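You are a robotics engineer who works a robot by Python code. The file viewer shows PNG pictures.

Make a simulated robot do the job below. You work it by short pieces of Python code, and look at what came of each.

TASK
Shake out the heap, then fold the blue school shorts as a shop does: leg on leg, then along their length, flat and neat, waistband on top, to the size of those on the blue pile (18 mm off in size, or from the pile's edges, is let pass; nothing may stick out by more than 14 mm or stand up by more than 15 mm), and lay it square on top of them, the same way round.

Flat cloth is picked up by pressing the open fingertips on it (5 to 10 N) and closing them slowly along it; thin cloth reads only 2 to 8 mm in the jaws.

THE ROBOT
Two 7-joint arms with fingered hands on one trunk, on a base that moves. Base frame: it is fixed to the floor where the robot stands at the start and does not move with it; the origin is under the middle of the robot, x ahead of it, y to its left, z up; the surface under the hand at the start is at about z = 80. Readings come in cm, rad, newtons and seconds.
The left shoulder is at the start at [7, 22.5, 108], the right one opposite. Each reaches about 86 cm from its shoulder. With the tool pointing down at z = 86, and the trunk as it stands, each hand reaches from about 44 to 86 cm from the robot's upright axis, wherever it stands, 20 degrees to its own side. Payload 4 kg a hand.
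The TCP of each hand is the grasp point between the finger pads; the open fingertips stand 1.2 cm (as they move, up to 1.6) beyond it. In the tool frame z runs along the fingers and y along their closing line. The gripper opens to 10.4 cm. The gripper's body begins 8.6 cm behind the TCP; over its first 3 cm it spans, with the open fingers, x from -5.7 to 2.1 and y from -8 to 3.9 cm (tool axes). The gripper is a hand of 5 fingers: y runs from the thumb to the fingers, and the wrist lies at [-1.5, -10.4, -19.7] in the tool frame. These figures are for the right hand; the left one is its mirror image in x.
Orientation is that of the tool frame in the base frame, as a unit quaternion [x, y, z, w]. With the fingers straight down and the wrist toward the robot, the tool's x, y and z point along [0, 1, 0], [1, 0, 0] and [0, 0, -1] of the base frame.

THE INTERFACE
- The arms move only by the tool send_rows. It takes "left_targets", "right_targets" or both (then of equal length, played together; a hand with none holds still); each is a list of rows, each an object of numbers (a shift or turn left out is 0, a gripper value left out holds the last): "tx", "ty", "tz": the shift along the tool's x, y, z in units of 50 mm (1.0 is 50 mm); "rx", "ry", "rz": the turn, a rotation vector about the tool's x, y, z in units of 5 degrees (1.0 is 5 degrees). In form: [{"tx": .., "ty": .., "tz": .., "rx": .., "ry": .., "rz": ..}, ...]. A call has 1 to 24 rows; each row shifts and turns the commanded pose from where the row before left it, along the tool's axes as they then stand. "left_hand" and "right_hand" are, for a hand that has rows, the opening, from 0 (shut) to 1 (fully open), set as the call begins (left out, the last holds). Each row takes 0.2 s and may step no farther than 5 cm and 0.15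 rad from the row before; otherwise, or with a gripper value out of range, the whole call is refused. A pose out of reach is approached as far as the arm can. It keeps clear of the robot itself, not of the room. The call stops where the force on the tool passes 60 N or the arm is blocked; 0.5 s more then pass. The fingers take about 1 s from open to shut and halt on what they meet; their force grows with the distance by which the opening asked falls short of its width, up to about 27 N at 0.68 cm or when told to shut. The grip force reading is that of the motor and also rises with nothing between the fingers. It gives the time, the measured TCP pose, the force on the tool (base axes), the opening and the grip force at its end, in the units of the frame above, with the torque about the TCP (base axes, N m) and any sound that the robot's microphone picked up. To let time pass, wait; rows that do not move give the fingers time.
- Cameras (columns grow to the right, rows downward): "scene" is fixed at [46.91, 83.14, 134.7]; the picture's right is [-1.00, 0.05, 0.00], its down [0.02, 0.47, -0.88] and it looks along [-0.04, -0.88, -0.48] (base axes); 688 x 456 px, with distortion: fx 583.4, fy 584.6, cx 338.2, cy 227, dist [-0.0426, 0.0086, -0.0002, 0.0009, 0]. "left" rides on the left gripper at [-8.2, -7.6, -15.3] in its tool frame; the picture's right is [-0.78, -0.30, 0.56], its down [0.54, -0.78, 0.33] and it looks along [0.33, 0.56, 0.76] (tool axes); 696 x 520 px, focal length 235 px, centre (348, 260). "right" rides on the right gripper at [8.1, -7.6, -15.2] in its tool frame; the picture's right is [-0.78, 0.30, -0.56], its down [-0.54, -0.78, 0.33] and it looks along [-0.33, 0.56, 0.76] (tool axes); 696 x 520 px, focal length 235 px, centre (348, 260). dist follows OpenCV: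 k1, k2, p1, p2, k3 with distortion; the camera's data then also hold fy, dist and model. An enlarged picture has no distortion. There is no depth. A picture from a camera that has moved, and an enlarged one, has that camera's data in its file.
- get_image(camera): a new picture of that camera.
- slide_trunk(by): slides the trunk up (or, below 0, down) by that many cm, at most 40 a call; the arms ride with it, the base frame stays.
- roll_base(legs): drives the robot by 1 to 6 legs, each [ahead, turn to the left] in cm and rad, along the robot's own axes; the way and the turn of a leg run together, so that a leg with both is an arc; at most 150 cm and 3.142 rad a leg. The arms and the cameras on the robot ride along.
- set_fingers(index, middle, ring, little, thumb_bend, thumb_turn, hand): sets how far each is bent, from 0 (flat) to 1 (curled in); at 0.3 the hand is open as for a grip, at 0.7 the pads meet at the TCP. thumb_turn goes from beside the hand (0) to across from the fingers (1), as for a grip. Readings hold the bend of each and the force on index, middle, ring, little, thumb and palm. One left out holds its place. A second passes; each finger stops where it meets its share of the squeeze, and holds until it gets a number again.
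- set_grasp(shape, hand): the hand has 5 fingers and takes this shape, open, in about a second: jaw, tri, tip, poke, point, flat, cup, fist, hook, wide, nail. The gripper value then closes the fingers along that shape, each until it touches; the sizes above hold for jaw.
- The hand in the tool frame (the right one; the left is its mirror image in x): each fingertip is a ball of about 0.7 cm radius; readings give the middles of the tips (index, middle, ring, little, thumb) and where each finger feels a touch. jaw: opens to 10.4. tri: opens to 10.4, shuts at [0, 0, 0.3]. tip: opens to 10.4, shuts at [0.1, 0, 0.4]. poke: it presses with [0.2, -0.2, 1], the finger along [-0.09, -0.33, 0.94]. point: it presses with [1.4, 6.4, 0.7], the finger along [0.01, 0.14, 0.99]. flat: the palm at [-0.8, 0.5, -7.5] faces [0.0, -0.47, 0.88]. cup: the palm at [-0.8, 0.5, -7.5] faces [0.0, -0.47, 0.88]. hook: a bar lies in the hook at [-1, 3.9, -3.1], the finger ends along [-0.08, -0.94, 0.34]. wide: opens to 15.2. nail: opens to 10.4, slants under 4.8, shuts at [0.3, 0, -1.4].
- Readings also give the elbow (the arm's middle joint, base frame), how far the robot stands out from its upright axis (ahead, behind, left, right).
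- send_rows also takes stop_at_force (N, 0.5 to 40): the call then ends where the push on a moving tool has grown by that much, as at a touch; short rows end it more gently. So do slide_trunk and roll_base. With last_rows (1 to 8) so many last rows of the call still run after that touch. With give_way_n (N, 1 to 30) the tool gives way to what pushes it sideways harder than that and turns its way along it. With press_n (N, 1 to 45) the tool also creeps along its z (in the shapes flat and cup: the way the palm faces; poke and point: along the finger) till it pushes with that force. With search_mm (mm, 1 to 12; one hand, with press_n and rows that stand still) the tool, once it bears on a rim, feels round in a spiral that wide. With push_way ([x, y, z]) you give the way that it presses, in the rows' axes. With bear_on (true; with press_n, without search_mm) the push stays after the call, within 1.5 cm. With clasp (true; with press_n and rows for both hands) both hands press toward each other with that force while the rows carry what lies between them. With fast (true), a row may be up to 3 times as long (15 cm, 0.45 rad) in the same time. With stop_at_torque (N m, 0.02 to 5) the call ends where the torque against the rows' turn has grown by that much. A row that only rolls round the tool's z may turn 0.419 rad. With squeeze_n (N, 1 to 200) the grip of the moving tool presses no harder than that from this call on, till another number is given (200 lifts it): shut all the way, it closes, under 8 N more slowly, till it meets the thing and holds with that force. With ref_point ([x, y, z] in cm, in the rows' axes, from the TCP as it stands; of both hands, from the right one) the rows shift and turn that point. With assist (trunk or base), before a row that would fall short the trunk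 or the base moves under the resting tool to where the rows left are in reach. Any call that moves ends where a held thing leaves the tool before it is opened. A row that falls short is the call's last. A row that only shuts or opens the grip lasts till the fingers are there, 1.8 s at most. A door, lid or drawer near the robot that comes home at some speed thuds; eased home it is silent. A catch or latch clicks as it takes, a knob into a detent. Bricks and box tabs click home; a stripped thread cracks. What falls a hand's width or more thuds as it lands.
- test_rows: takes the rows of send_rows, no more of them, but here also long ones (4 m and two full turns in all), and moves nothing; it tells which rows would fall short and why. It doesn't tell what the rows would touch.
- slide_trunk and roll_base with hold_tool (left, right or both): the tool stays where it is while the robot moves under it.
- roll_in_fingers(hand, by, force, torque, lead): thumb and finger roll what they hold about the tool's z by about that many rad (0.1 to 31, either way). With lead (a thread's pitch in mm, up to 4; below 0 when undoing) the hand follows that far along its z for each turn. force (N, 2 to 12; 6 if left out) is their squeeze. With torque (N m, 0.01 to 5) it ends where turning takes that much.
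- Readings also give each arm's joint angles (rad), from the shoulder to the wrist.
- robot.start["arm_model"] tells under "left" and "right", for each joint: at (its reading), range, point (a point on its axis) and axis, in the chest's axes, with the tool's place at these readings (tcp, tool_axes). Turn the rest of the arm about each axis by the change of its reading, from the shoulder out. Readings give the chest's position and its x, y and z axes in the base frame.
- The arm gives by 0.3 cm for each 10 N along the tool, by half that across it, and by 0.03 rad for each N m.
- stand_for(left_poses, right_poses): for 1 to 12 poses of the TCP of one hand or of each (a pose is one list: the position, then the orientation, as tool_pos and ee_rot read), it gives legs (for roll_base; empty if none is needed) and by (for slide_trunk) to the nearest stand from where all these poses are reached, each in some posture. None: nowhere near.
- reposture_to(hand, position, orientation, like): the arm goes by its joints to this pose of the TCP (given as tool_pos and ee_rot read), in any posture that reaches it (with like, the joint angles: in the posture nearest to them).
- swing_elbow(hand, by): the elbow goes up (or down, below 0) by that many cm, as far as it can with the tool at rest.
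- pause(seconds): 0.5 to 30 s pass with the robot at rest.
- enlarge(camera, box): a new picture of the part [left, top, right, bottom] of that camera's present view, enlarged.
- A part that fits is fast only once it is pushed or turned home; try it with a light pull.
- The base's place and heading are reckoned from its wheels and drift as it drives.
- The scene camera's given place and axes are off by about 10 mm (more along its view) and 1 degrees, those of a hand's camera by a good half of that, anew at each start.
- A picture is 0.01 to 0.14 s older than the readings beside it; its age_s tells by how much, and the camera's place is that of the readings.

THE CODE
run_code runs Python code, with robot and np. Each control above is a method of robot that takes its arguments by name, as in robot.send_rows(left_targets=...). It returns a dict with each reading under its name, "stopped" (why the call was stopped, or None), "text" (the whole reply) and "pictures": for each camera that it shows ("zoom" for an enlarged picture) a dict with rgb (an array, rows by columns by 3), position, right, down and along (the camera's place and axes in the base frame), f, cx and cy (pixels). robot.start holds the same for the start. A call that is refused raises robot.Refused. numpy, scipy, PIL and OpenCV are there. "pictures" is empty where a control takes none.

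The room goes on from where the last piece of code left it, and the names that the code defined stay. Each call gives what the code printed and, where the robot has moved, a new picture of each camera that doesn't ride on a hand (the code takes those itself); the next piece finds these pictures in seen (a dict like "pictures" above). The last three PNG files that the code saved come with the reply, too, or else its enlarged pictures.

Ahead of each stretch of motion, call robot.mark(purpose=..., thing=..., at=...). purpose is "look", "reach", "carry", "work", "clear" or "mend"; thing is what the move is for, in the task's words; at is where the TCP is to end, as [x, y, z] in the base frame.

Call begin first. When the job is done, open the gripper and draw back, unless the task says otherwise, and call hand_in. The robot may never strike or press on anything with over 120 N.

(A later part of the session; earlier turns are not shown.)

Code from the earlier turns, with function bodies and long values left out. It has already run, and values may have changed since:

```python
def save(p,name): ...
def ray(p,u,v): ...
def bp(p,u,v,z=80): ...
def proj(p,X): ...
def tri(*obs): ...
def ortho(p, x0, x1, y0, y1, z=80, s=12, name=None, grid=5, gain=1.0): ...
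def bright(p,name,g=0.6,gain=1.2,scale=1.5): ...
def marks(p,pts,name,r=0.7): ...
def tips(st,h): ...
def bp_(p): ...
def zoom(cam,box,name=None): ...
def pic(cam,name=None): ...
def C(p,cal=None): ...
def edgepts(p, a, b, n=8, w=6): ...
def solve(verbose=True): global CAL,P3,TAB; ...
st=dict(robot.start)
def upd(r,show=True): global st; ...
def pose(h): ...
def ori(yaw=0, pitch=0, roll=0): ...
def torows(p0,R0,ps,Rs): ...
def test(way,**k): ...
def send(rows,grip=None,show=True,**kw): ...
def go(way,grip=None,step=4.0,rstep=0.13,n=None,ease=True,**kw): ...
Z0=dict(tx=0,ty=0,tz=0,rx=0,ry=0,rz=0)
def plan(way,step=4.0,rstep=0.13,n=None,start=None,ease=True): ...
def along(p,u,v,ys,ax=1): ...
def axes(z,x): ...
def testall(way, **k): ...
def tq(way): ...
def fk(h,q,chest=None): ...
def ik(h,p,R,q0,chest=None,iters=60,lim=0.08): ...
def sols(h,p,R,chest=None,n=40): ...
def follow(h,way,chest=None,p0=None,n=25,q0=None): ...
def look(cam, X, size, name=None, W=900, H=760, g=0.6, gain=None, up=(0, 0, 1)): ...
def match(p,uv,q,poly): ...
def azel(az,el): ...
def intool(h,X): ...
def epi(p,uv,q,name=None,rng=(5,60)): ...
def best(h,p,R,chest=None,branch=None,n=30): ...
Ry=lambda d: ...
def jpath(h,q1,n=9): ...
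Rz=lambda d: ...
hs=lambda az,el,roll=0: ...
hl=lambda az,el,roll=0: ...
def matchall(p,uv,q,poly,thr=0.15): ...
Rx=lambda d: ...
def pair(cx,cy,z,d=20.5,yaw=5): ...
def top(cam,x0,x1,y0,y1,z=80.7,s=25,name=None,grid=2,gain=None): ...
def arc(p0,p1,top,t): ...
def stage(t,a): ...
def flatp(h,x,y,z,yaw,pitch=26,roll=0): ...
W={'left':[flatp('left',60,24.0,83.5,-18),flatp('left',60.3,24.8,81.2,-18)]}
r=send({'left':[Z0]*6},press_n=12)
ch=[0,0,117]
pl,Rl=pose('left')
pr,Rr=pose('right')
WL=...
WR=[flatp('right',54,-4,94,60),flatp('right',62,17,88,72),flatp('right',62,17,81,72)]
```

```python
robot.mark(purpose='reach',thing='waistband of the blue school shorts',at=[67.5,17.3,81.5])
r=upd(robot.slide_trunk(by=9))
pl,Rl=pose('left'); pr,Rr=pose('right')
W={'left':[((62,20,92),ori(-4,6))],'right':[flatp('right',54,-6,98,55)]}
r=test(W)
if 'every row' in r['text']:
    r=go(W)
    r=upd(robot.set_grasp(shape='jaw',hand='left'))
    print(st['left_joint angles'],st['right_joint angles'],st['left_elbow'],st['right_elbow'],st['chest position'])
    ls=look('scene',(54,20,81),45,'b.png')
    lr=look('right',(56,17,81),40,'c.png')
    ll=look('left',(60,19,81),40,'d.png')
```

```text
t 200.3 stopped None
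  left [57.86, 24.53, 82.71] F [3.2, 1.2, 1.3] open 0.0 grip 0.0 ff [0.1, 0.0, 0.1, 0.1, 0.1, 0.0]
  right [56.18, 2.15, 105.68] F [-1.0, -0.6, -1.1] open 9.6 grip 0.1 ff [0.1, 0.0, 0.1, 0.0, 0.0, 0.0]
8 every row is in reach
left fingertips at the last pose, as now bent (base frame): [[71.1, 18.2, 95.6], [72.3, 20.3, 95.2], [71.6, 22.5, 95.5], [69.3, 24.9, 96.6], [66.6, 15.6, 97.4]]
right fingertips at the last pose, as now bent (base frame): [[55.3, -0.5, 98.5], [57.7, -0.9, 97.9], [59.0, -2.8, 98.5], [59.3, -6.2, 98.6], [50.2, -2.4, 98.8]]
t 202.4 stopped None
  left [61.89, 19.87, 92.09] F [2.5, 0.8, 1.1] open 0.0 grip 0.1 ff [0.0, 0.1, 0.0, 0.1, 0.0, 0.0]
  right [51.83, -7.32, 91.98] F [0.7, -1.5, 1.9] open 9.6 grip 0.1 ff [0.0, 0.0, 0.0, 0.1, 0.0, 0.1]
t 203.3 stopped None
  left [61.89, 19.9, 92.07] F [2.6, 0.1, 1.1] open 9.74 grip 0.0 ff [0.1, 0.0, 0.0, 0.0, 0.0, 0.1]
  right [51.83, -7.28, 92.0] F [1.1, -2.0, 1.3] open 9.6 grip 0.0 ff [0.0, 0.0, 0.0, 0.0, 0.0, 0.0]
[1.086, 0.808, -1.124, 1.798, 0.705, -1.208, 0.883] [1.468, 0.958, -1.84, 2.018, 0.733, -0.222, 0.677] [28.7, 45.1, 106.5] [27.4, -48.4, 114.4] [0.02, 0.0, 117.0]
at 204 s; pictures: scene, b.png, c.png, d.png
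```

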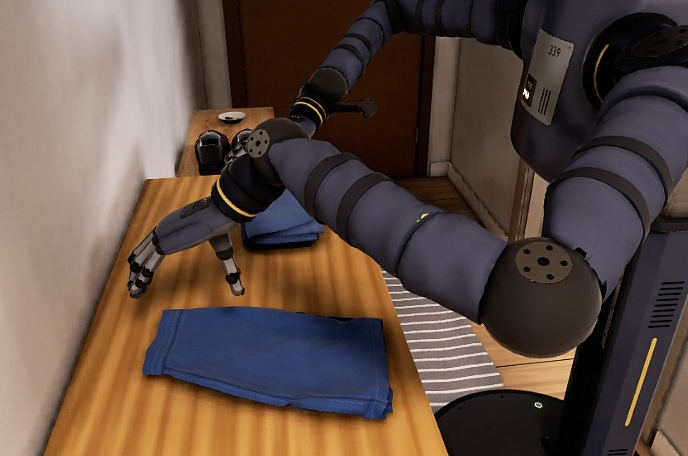

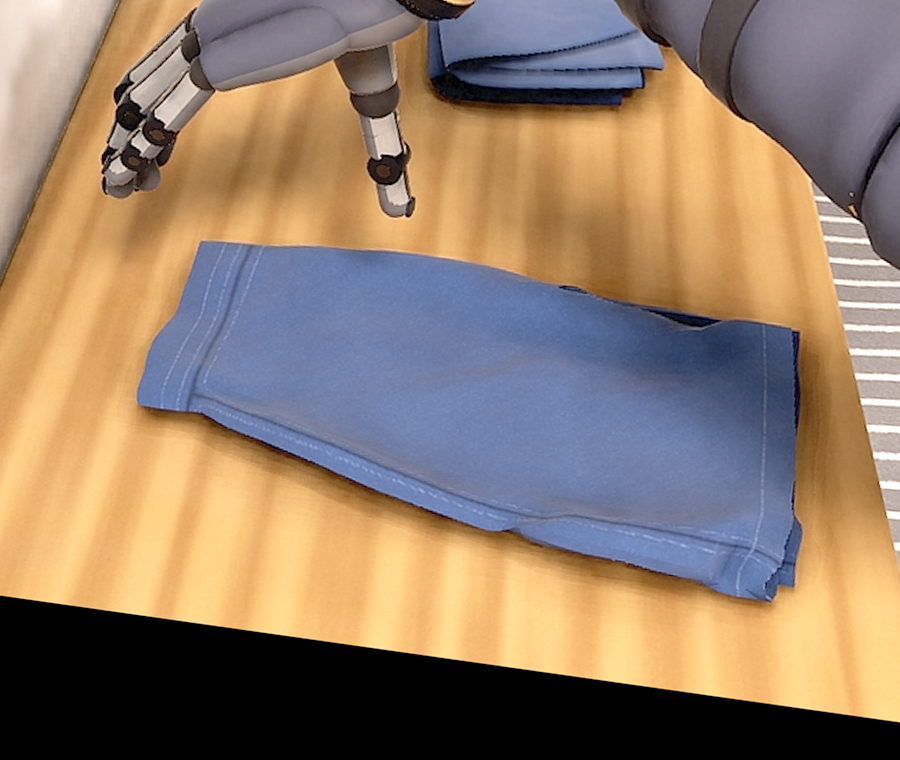

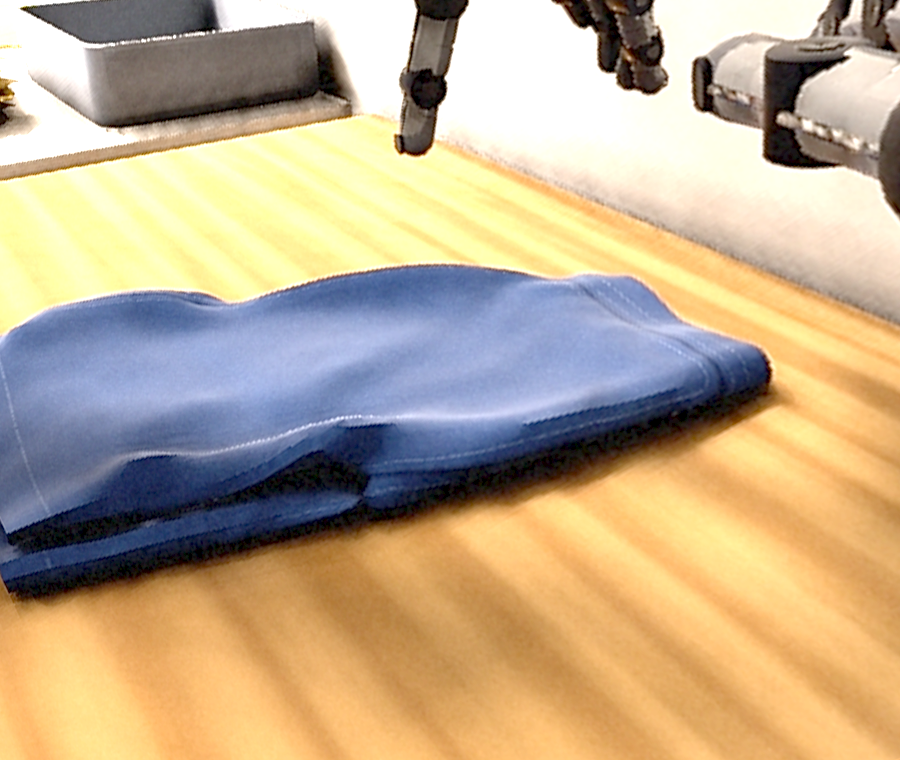

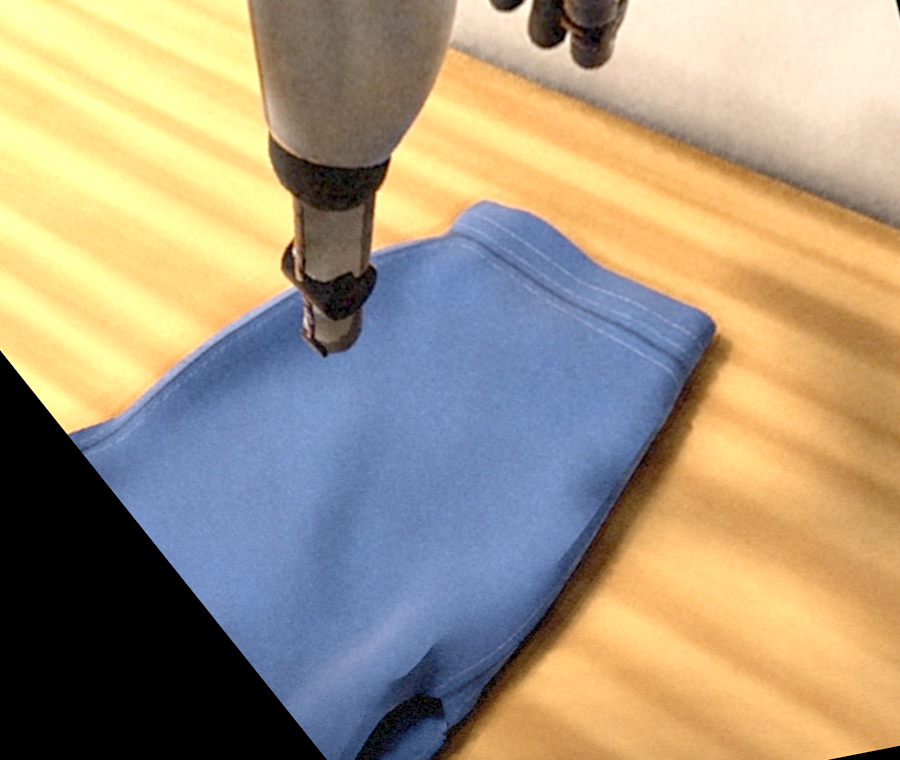

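```python
def curve_tri(p,uvs,q,poly):
    for uv in uvs:
        print(uv,match(p,uv,q,poly))
crest_r=[(0,340),(40,312),(100,294),(160,290),(220,303),(270,290),(350,272),(430,264),(500,268),(560,278),(610,274),(640,280)]
seam_s=[(205,402),(260,422),(330,453),(400,487),(460,510),(510,523),(560,520),(620,530),(700,548),(770,570)]
curve_tri(ls,seam_s,lr,crest_r)
print('waist corner fold',tri((ls,200,241),(lr,770,357),(ll,714,320)))
print('waist corner side',tri((ls,138,400),(ll,485,201)))
print('crotch bump',match(lr,(340,417),ls,[(500,272),(560,287),(620,305),(700,326)]))
```

```text
(205, 402) (array([65.65, 23.47, 81.35]), np.float64(0.0), array([541., 275.]))
(260, 422) (array([62.54, 25.17, 81.89]), np.float64(0.02), array([476., 267.]))
(330, 453) (array([58.8 , 27.06, 82.  ]), np.float64(0.01), array([397., 267.]))
(400, 487) (array([55.26, 28.6 , 81.64]), np.float64(0.04), array([323., 278.]))
(460, 510) (array([52.43, 29.38, 81.28]), np.float64(0.01), array([268., 290.]))
(510, 523) (array([50.12, 29.71, 81.05]), np.float64(0.0), array([224., 302.]))
(560, 520) (array([47.87, 30.12, 81.91]), np.float64(0.0), array([176., 294.]))
(620, 530) (array([45.18, 30.84, 82.32]), np.float64(0.01), array([117., 293.]))
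(700, 548) (array([41.66, 31.25, 82.04]), np.float64(0.01), array([ 42., 311.]))
(770, 570) (array([39.04, 31.3 , 81.1 ]), np.float64(0.5), array([  0., 340.]))
waist corner fold (array([68.97, 10.53, 81.54]), [0.04, 0.04, 0.06])
waist corner side (array([69.21, 23.08, 80.82]), [0.04, 0.04])
crotch bump (array([49.33, 14.06, 82.89]), np.float64(0.01), array([553., 285.]))
at 204 s; pictures: none, as the robot has not moved
```

```python
robot.mark(purpose='reach',thing='waistband of the blue school shorts',at=[67.8,16.8,81.4])
W={'left':[((66.8,17.3,86.5),ori(-1,0)),((67.8,16.8,84),ori(-1,-2)),((67.8,16.8,81.9),ori(-1,-2))]}
r=test(W,step=3)
if 'every row' in r['text']:
    r=go(W,grip={'left':0.38},step=2.5)
    print(tips(st,'left').round(1))
    ls=look('scene',(66,17,82),22,'b.png')
    lr=look('right',(66,17,82),22,'c.png')
    ll=look('left',(67,17,81),22,'d.png')
```

```text
6 every row is in reach
left fingertips at the last pose, as now bent (base frame): [[73.6, 16.2, 81.4], [73.7, 17.9, 81.3], [73.9, 19.6, 81.7], [73.5, 21.1, 83.6], [61.9, 16.9, 81.9]]
t 205.4 stopped None
  left [67.81, 16.87, 81.91] F [1.7, 0.5, 2.0] open 3.93 grip 0.0 ff [0.1, 0.0, 0.0, 0.1, 0.1, 0.0]
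  right [51.83, -7.3, 92.0] F [-1.3, -1.5, 1.3] open 9.6 grip 0.0 ff [0.1, 0.0, 0.0, 0.0, 0.0, 0.0]
[[70.5 16.3 81.4]
 [70.5 17.9 81.5]
 [70.6 19.5 81.8]
 [70.8 21.2 83. ]
 [64.9 16.9 81.6]]
at 205 s; pictures: scene, b.png, c.png, d.png
```

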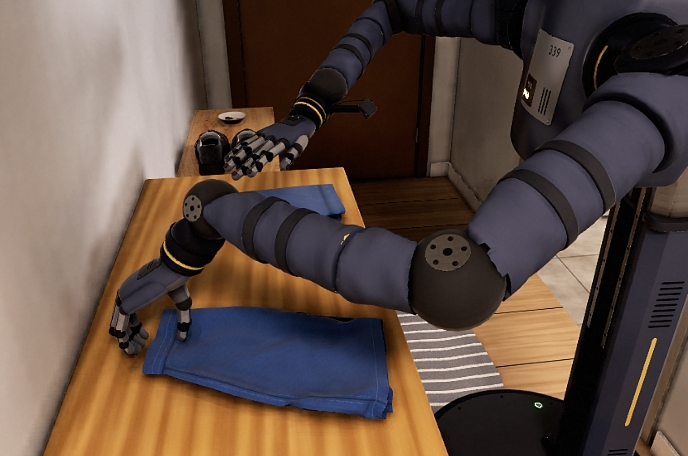

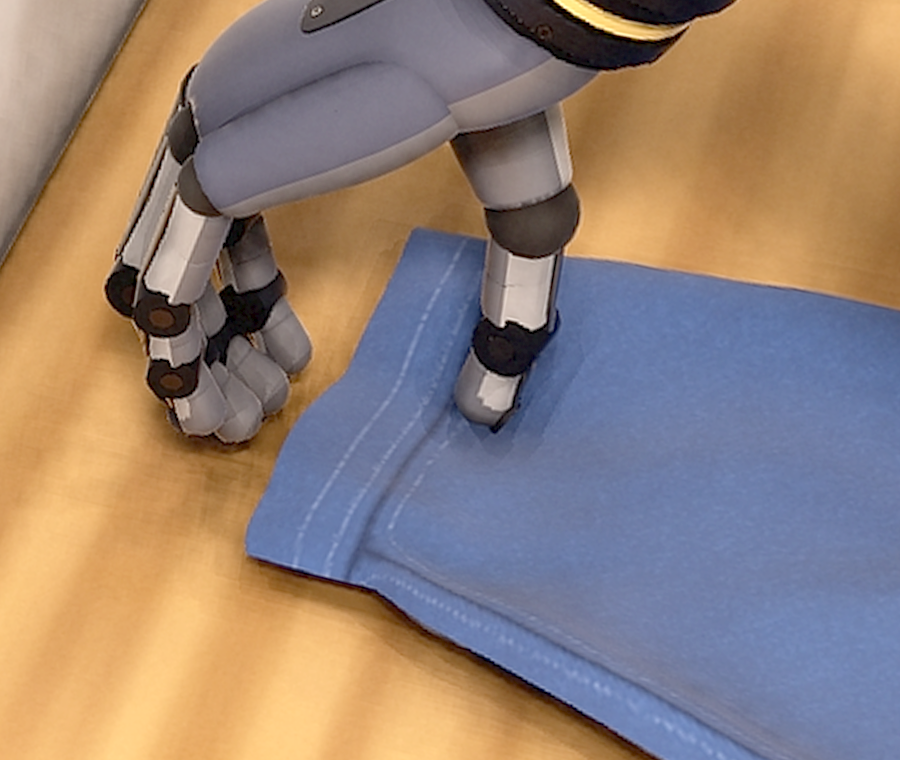

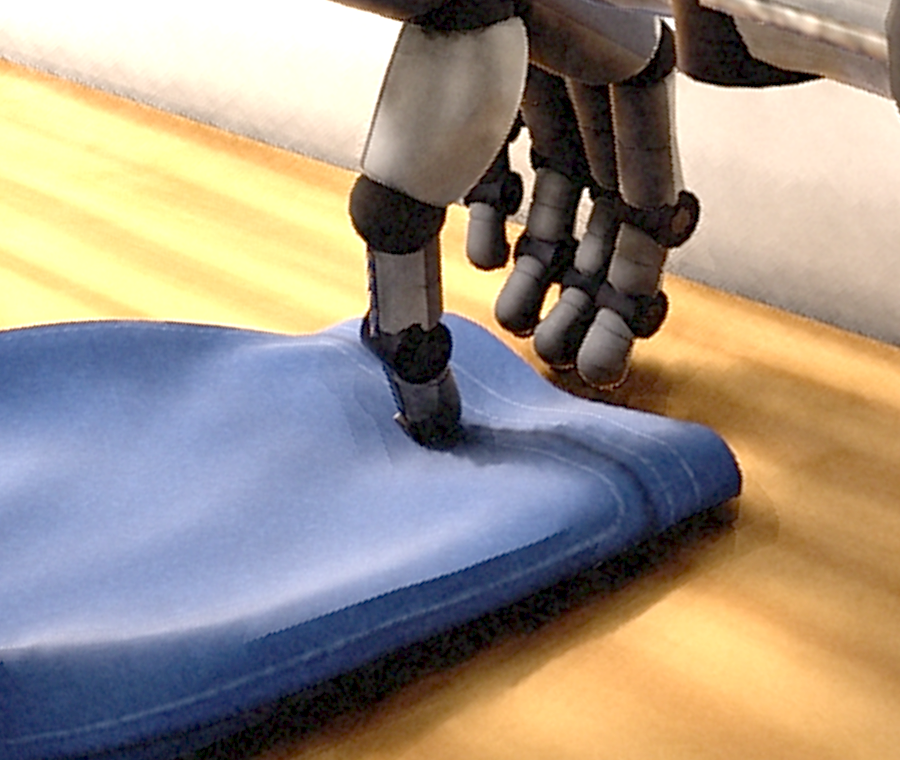

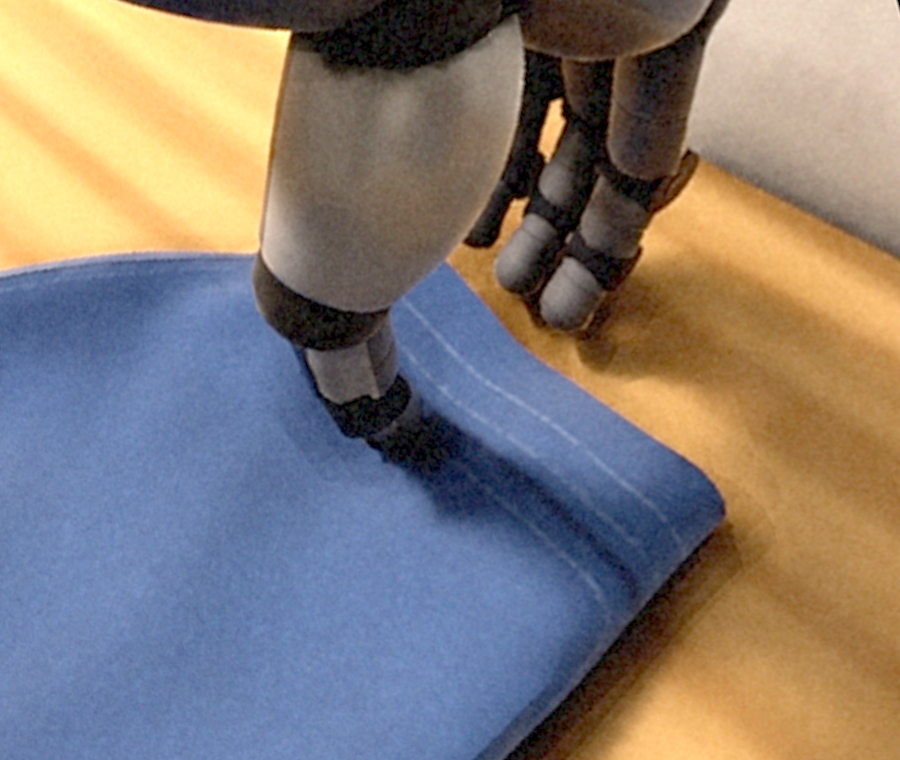

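```python
r=send({'left':[Z0]*6},press_n=7)
print(tips(st,'left').round(1))
r=send({'left':[Z0]*6},grip={'left':0.0},press_n=7)
print(tips(st,'left').round(1), st['left_fingertips'])
ls=look('scene',(66,17,82),22,'b.png')
lr=look('right',(66,17,82),22,'c.png')
ll=look('left',(67,17,81),22,'d.png')
```

```text
t 206.9 stopped None
  left [67.79, 16.81, 81.42] F [3.0, 1.1, 6.3] open 3.96 grip 0.1 ff [0.0, 0.0, 0.0, 0.0, 0.1, 0.0]
  right [51.78, -7.29, 92.03] F [-0.1, -1.0, 0.9] open 9.6 grip 0.1 ff [0.1, 0.0, 0.0, 0.0, 0.1, 0.0]
[[70.5 16.2 80.9]
 [70.5 17.9 81. ]
 [70.5 19.5 81.3]
 [70.8 21.1 82.5]
 [65.1 16.9 81.2]]
t 209.2 stopped None
  left [67.81, 16.77, 81.48] F [0.6, -0.3, 6.9] open 0.0 grip 26.9 ff [0.0, 0.0, 0.0, 0.0, 0.0, 0.0]
  right [51.8, -7.33, 92.05] F [-0.8, -1.3, 0.8] open 9.6 grip 0.1 ff [0.0, 0.0, 0.0, 0.1, 0.1, 0.2]
[[67.9 16.2 81.2]
 [67.9 17.9 81.1]
 [67.9 19.5 81.5]
 [68.1 21.1 82.6]
 [66.6 16.9 81.2]] [[-0.57, 0.08, 0.31], [1.1, 0.04, 0.36], [2.77, -0.01, -0.03], [4.32, 0.18, -1.13], [0.06, -1.19, 0.34]]
at 209 s; pictures: scene, b.png, c.png, d.png
```

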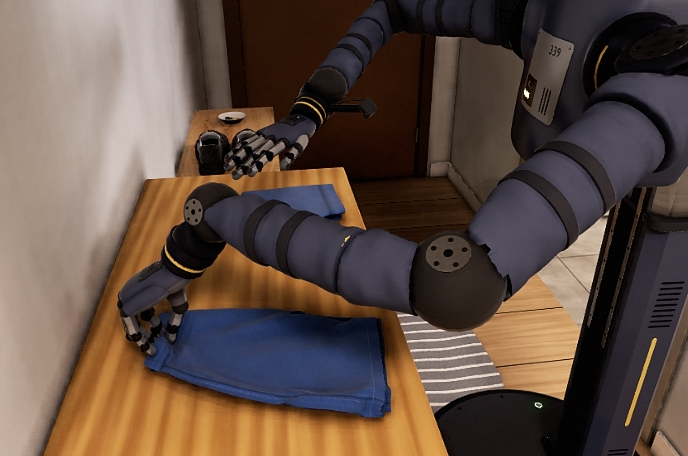

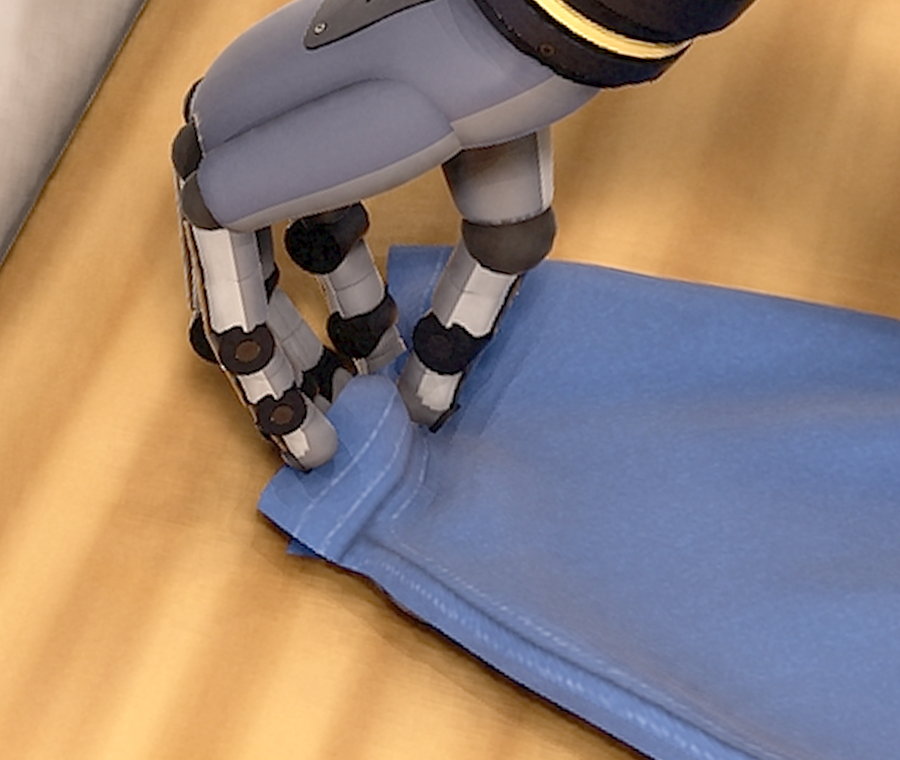

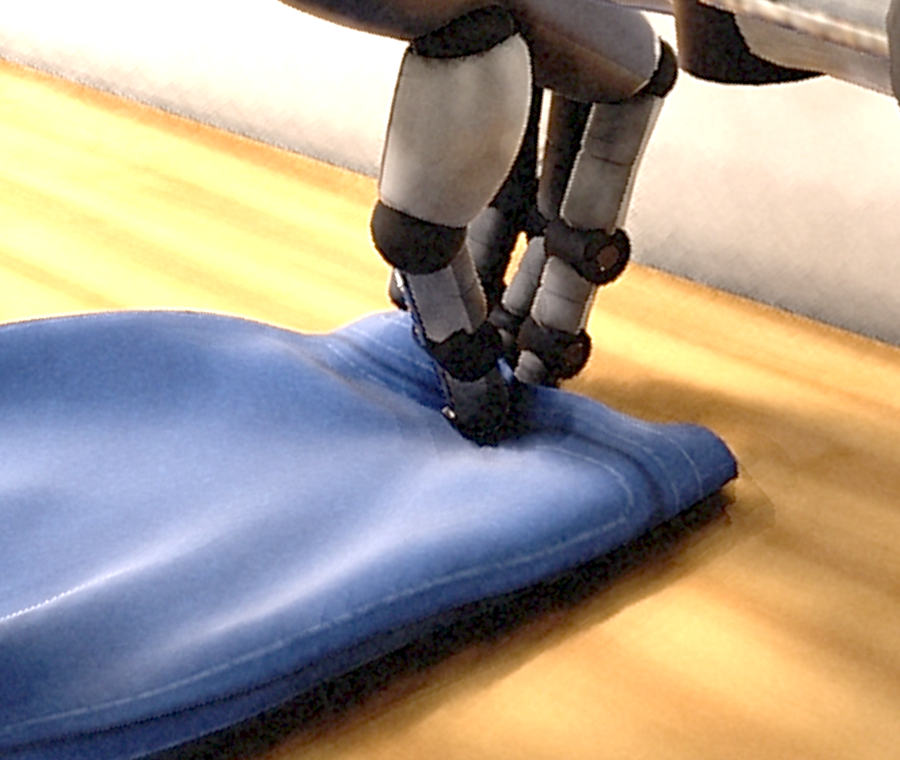

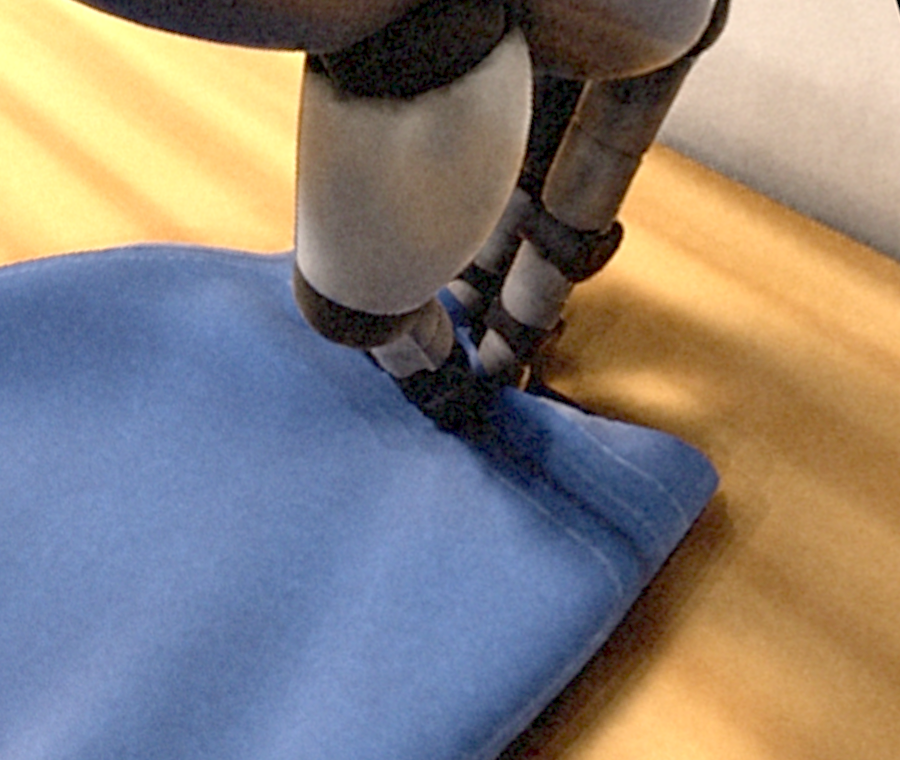

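```python
robot.mark(purpose='work',thing='blue school shorts',at=[48,16.8,83.5])
r=go({'left':[((67.8,16.8,84),ori(-1,-2)),((67.8,16.8,89),ori(-1,-2))]},step=1.6)
print(st['left_fingertips'])
ls=look('scene',(58,19,84),42,'b.png')
lr=look('right',(60,17,84),36,'c.png')
ll=look('left',(66,17,85),26,'d.png')
```

```text
t 210.9 stopped None
  left [67.78, 16.87, 88.73] F [2.1, 1.3, -1.0] open 0.0 grip 26.8 ff [0.0, 0.1, 0.0, 0.0, 0.1, 0.0]
  right [51.86, -7.3, 92.02] F [-1.2, -2.3, 1.0] open 9.6 grip 0.1 ff [0.1, 0.0, 0.0, 0.0, 0.0, 0.0]
[[-0.76, 0.09, 0.33], [1.31, 0.06, 0.39], [2.77, -0.01, -0.03], [4.32, 0.18, -1.13], [0.12, -1.02, 0.22]]
at 211 s; pictures: scene, b.png, c.png, d.png
```

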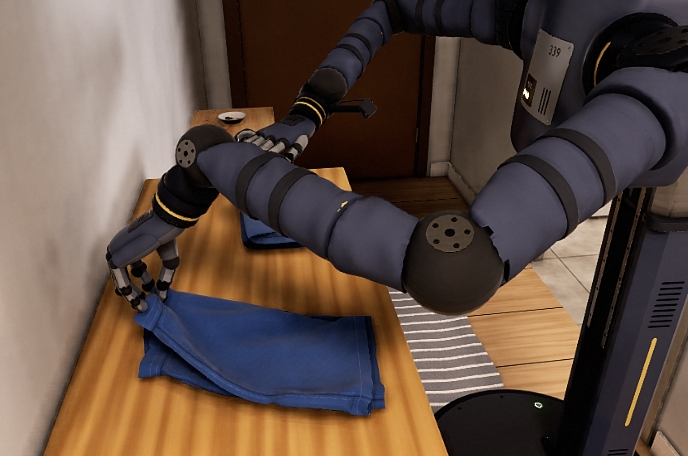

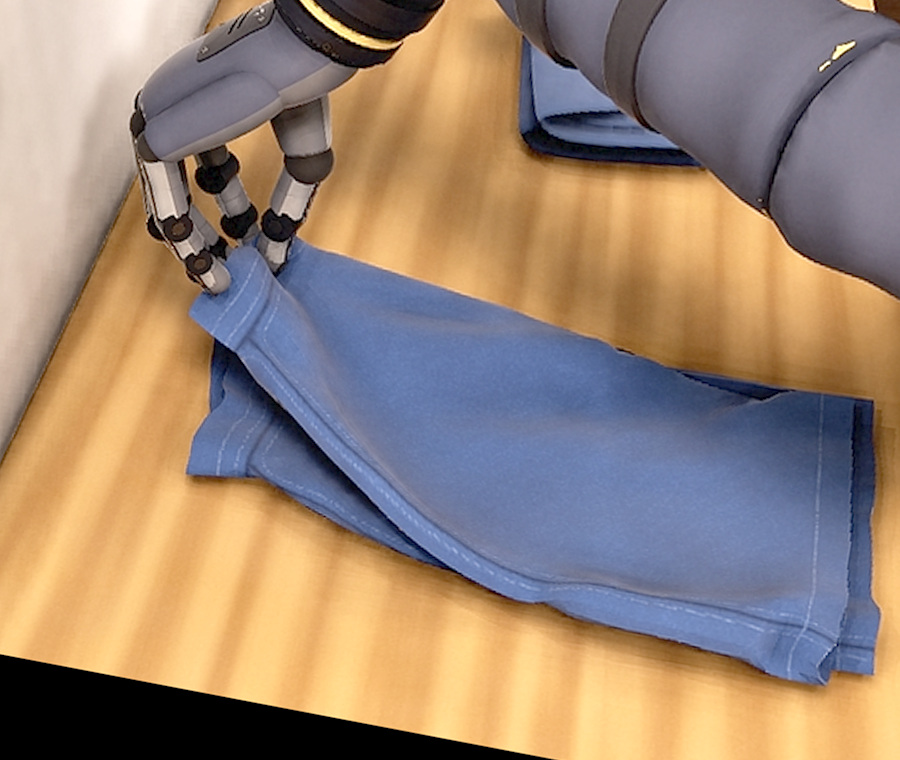

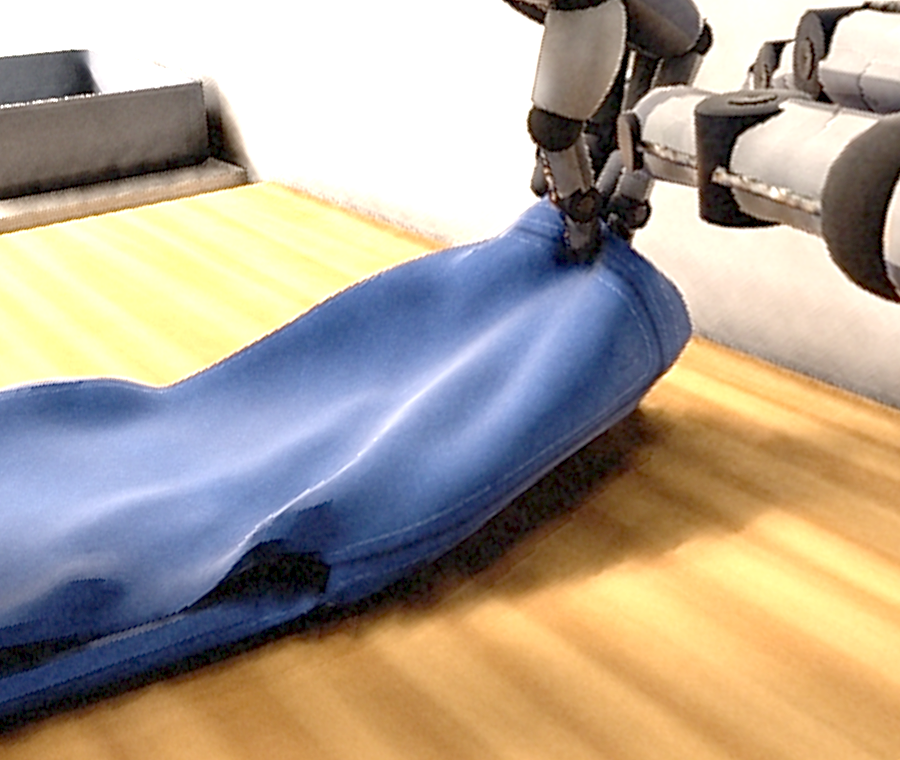

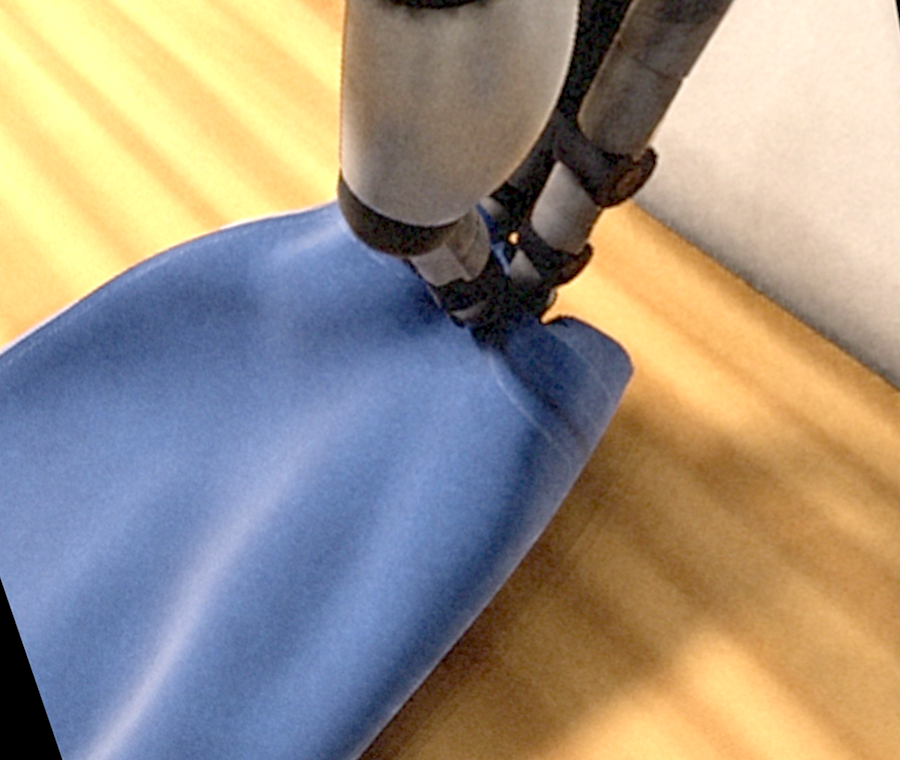

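```python
ls=look('scene',(66,17,82),24,'b.png')
l2=look('scene',(40,23,81),24,'c.png')
top('scene',32,76,4,38,z=80.5,s=24,name='d.png',grid=2)
```

```text
at 211 s; pictures: b.png, c.png, d.png
```

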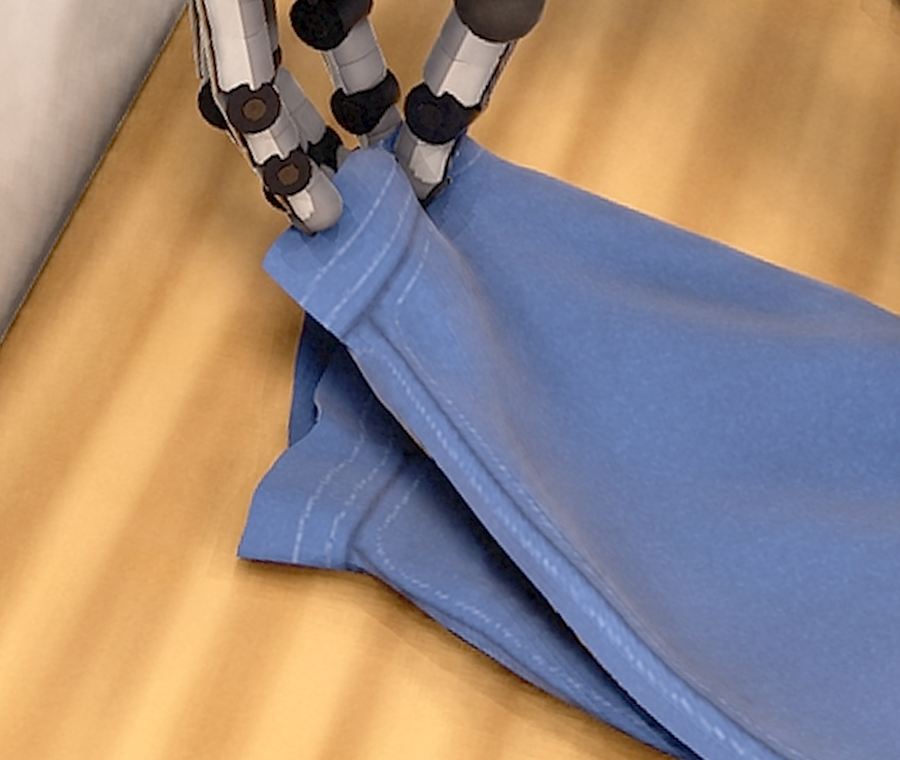

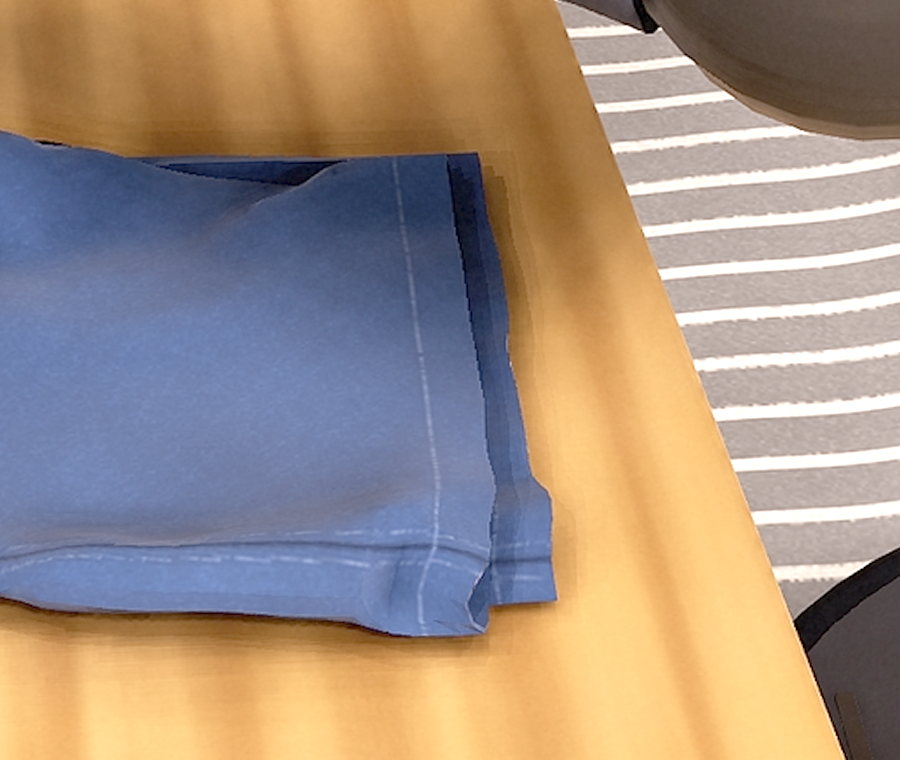

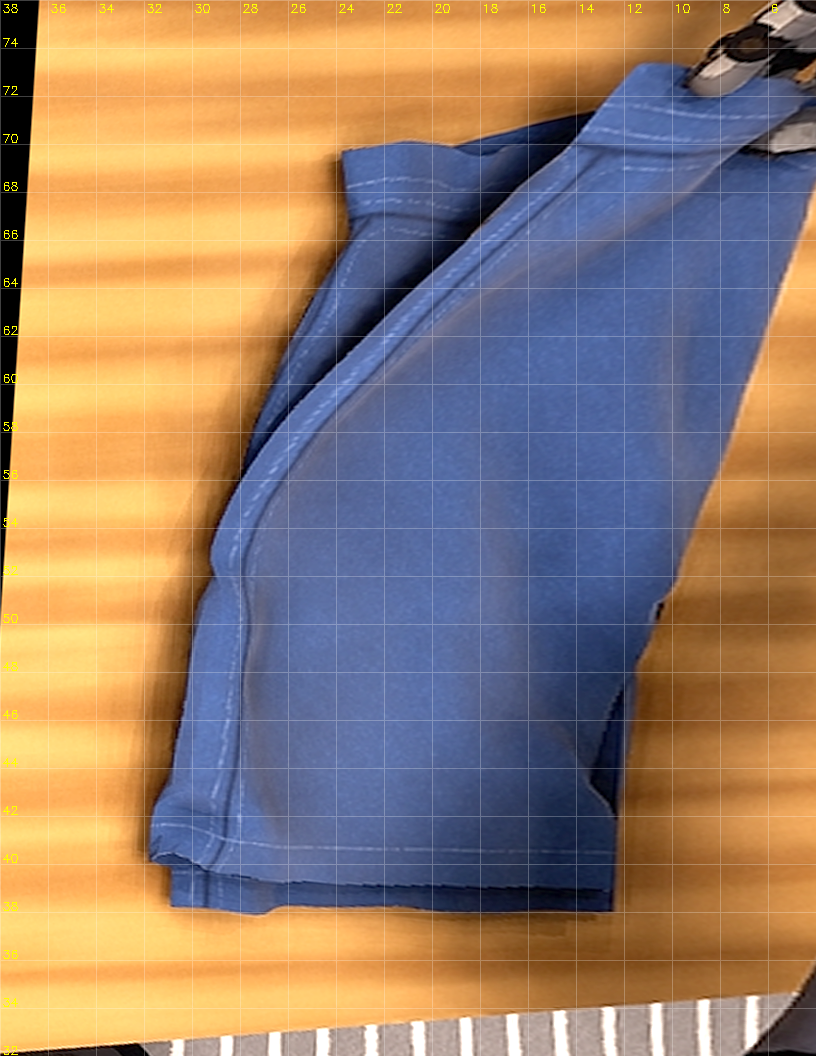

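```python
robot.mark(purpose='mend',thing='waistband of the blue school shorts',at=[66.2,16.9,81.7])
r=go({'left':[((67.0,16.8,85),ori(-1,-3)),((66.5,16.9,82.8),ori(-1,-4)),((66.2,16.9,81.8),ori(-1,-4))]},step=1.6)
print(st['left_fingertips'],tips(st,'left').round(2))
ls=look('scene',(66,17,82),24,'b.png')
lr=look('right',(60,17,82),36,'c.png')
top('scene',32,76,4,38,z=80.7,s=24,name='d.png',grid=2)
```

```text
t 212.6 stopped None
  left [66.25, 16.93, 81.77] F [2.8, 0.2, 2.4] open 0.0 grip 27.0 ff [0.0, 0.1, 0.1, 0.0, 0.1, 0.0]
  right [51.86, -7.3, 92.02] F [-0.6, -1.9, 0.0] open 9.6 grip 0.0 ff [0.1, 0.0, 0.1, 0.0, 0.1, 0.0]
[[-0.76, 0.09, 0.33], [1.31, 0.06, 0.39], [2.77, -0.01, -0.03], [4.32, 0.18, -1.13], [0.12, -1.02, 0.22]] [[66.3  16.17 81.43]
 [66.3  18.24 81.38]
 [66.29 19.7  81.81]
 [66.58 21.24 82.89]
 [65.22 17.07 81.63]]
at 213 s; pictures: scene, b.png, c.png, d.png
```

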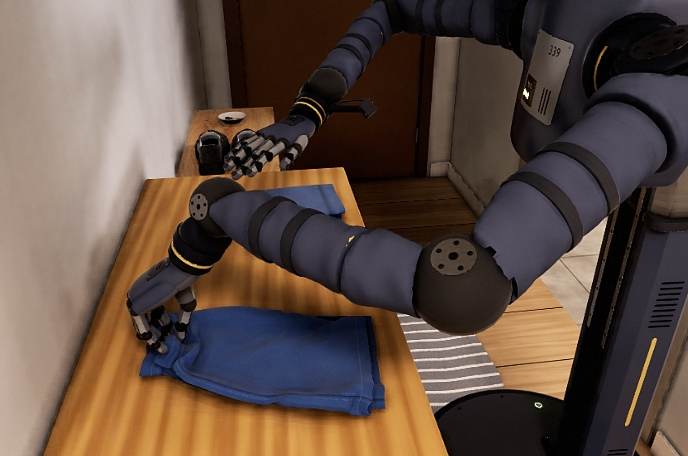

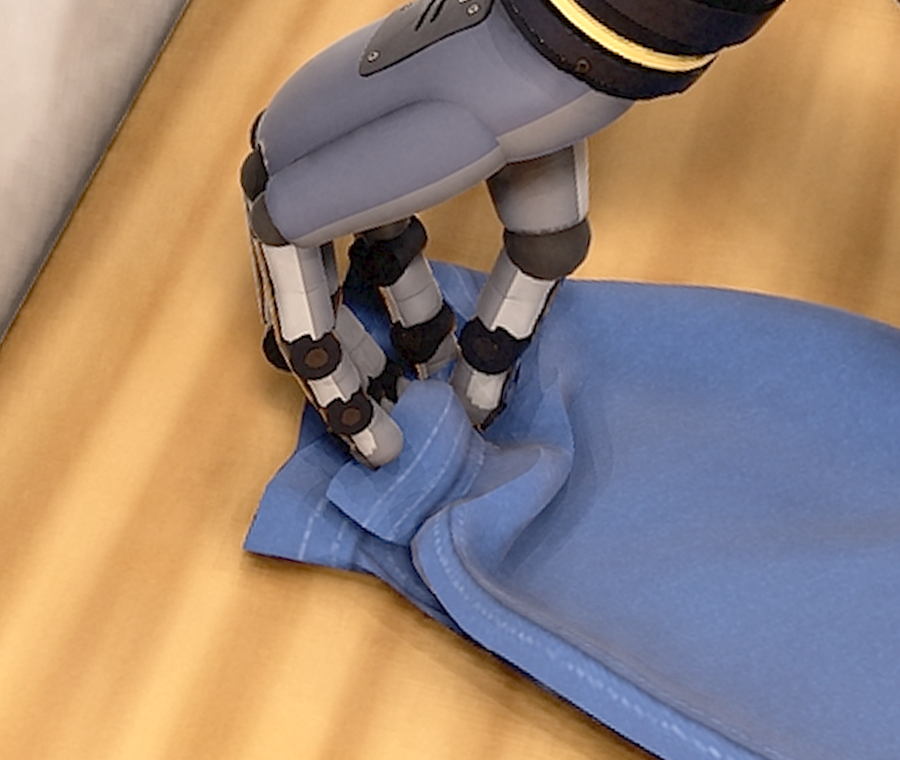

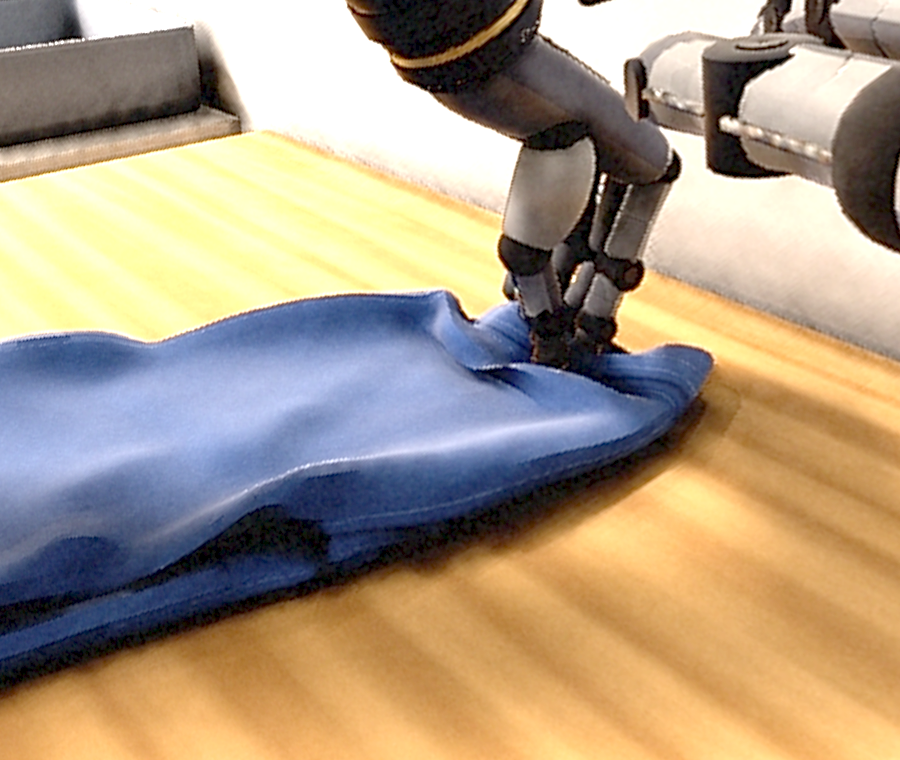

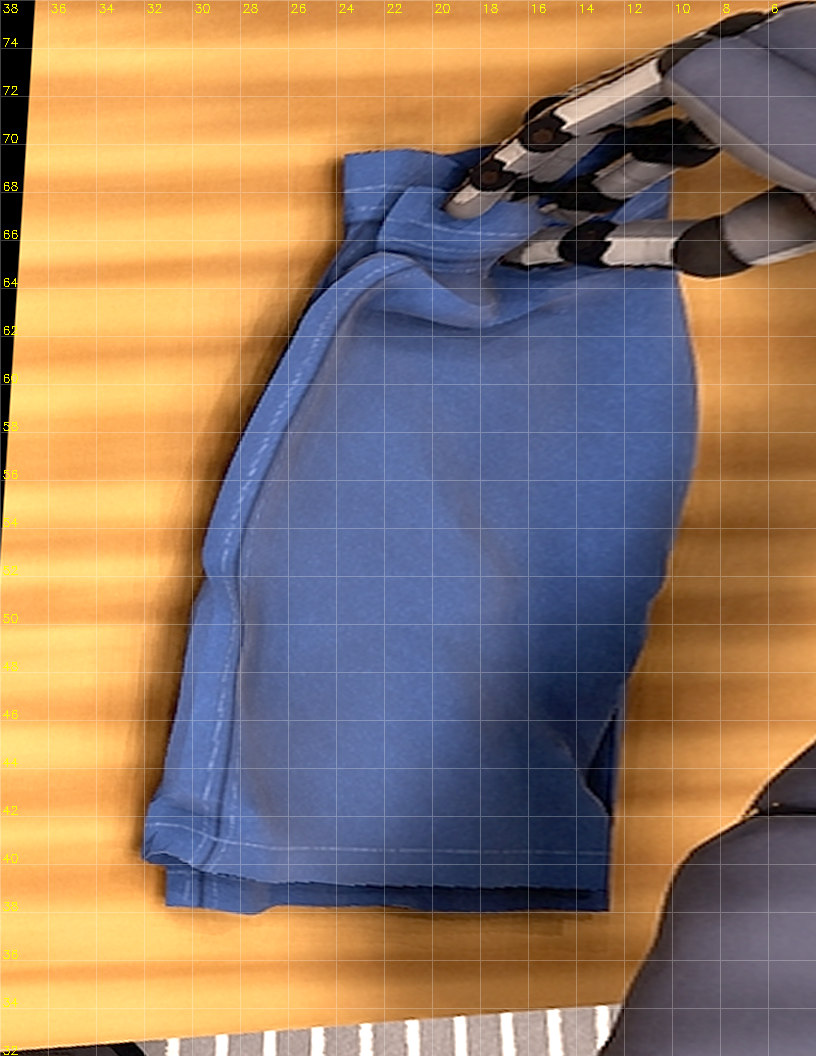

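```python
robot.mark(purpose='mend',thing='upper leg of the blue school shorts',at=[float(v) for v in flatp('right',44.5,22,80.8,58)[0]])
r=send({'left':[Z0]*5},press_n=10,bear_on=True)
print(tips(st,'left').round(2))
W={'right':[flatp('right',46,2,91,56),flatp('right',47.5,17,87,58),flatp('right',48,22.5,84,58),flatp('right',47.7,22.5,81.5,58)]}
r=test(W)
follow('right',W['right'])
```

```text
t 213.7 stopped None
  left [66.21, 16.89, 81.43] F [3.5, 0.6, 9.8] open 0.0 grip 27.0 ff [0.0, 0.0, 0.1, 0.0, 0.0, 0.0]
  right [51.8, -7.31, 92.05] F [-0.9, -1.4, -1.1] open 9.6 grip 0.1 ff [0.0, 0.0, 0.0, 0.0, 0.0, 0.0]
[[66.27 16.13 81.09]
 [66.26 18.2  81.04]
 [66.25 19.66 81.47]
 [66.53 21.2  82.56]
 [65.18 17.03 81.28]]
11 every row is in reach
right fingertips at the last pose, as now bent (base frame): [[48.7, 28.1, 81.8], [51.1, 27.8, 81.2], [52.5, 25.9, 81.8], [53.0, 22.6, 81.9], [43.7, 25.9, 82.1]]
   right [43.93  0.72 84.98] q [ 0.96  0.79 -1.54  2.12  0.23 -0.51  0.87] elbow [ 27.   -44.69 102.9 ] wrist [ 35.09 -15.08  98.12] err 0.0
   right [45.47 15.64 80.98] q [ 0.9   0.32 -1.55  1.76  0.16 -0.59  0.88] elbow [ 32.04 -30.93  97.22] wrist [37.19 -0.45 94.12] err 0.0
   right [45.97 21.14 77.98] q [ 0.85  0.14 -1.55  1.54  0.1  -0.55  0.88] elbow [ 31.75 -25.15  95.33] wrist [37.69  5.05 91.12] err 0.0
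   right [45.67 21.14 75.48] q [ 0.8   0.13 -1.54  1.48  0.04 -0.5   0.89] elbow [ 30.59 -24.78  94.03] wrist [37.39  5.05 88.62] err 0.0
at 214 s; pictures: scene
```

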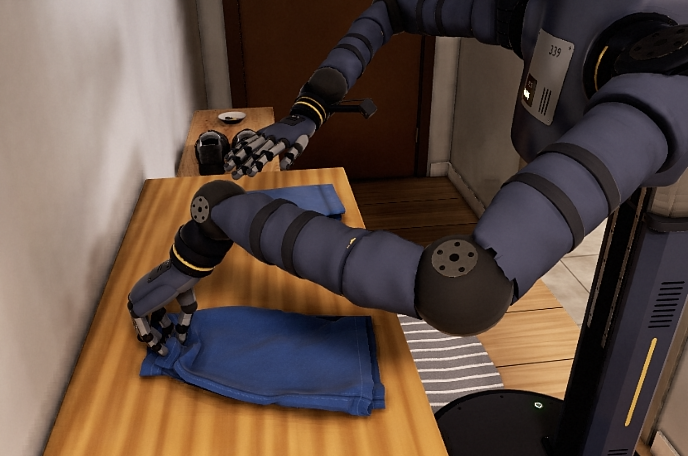

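```python
r=go(W)
r=send({'right':[Z0]*4},press_n=4)
print(tips(st,'right').round(2))
ls=look('scene',(54,20,81),45,'b.png')
top('scene',32,76,4,38,z=80.7,s=24,name='d.png',grid=2)
```

```text
t 216.3 stopped None
  left [66.2, 16.89, 81.44] F [3.2, 1.2, 9.4] open 0.0 grip 26.4 ff [0.0, 0.0, 0.0, 0.0, 0.0, 0.1]
  right [45.52, 21.05, 75.38] F [1.1, -1.7, 2.5] open 9.6 grip 0.0 ff [0.1, 0.0, 0.0, 0.1, 0.0, 0.1]
t 217.6 stopped None
  left [66.21, 16.89, 81.43] F [3.1, 0.9, 9.5] open 0.0 grip 26.5 ff [0.0, 0.1, 0.1, 0.0, 0.0, 0.0]
  right [45.48, 21.04, 75.22] F [1.1, -1.6, 2.4] open 9.6 grip 0.0 ff [0.0, 0.0, 0.0, 0.0, 0.1, 0.0]
[[48.56 28.01 81.66]
 [51.03 27.77 81.31]
 [52.41 25.95 81.63]
 [52.91 22.52 81.72]
 [43.68 25.89 81.96]]
at 218 s; pictures: scene, b.png, d.png
```

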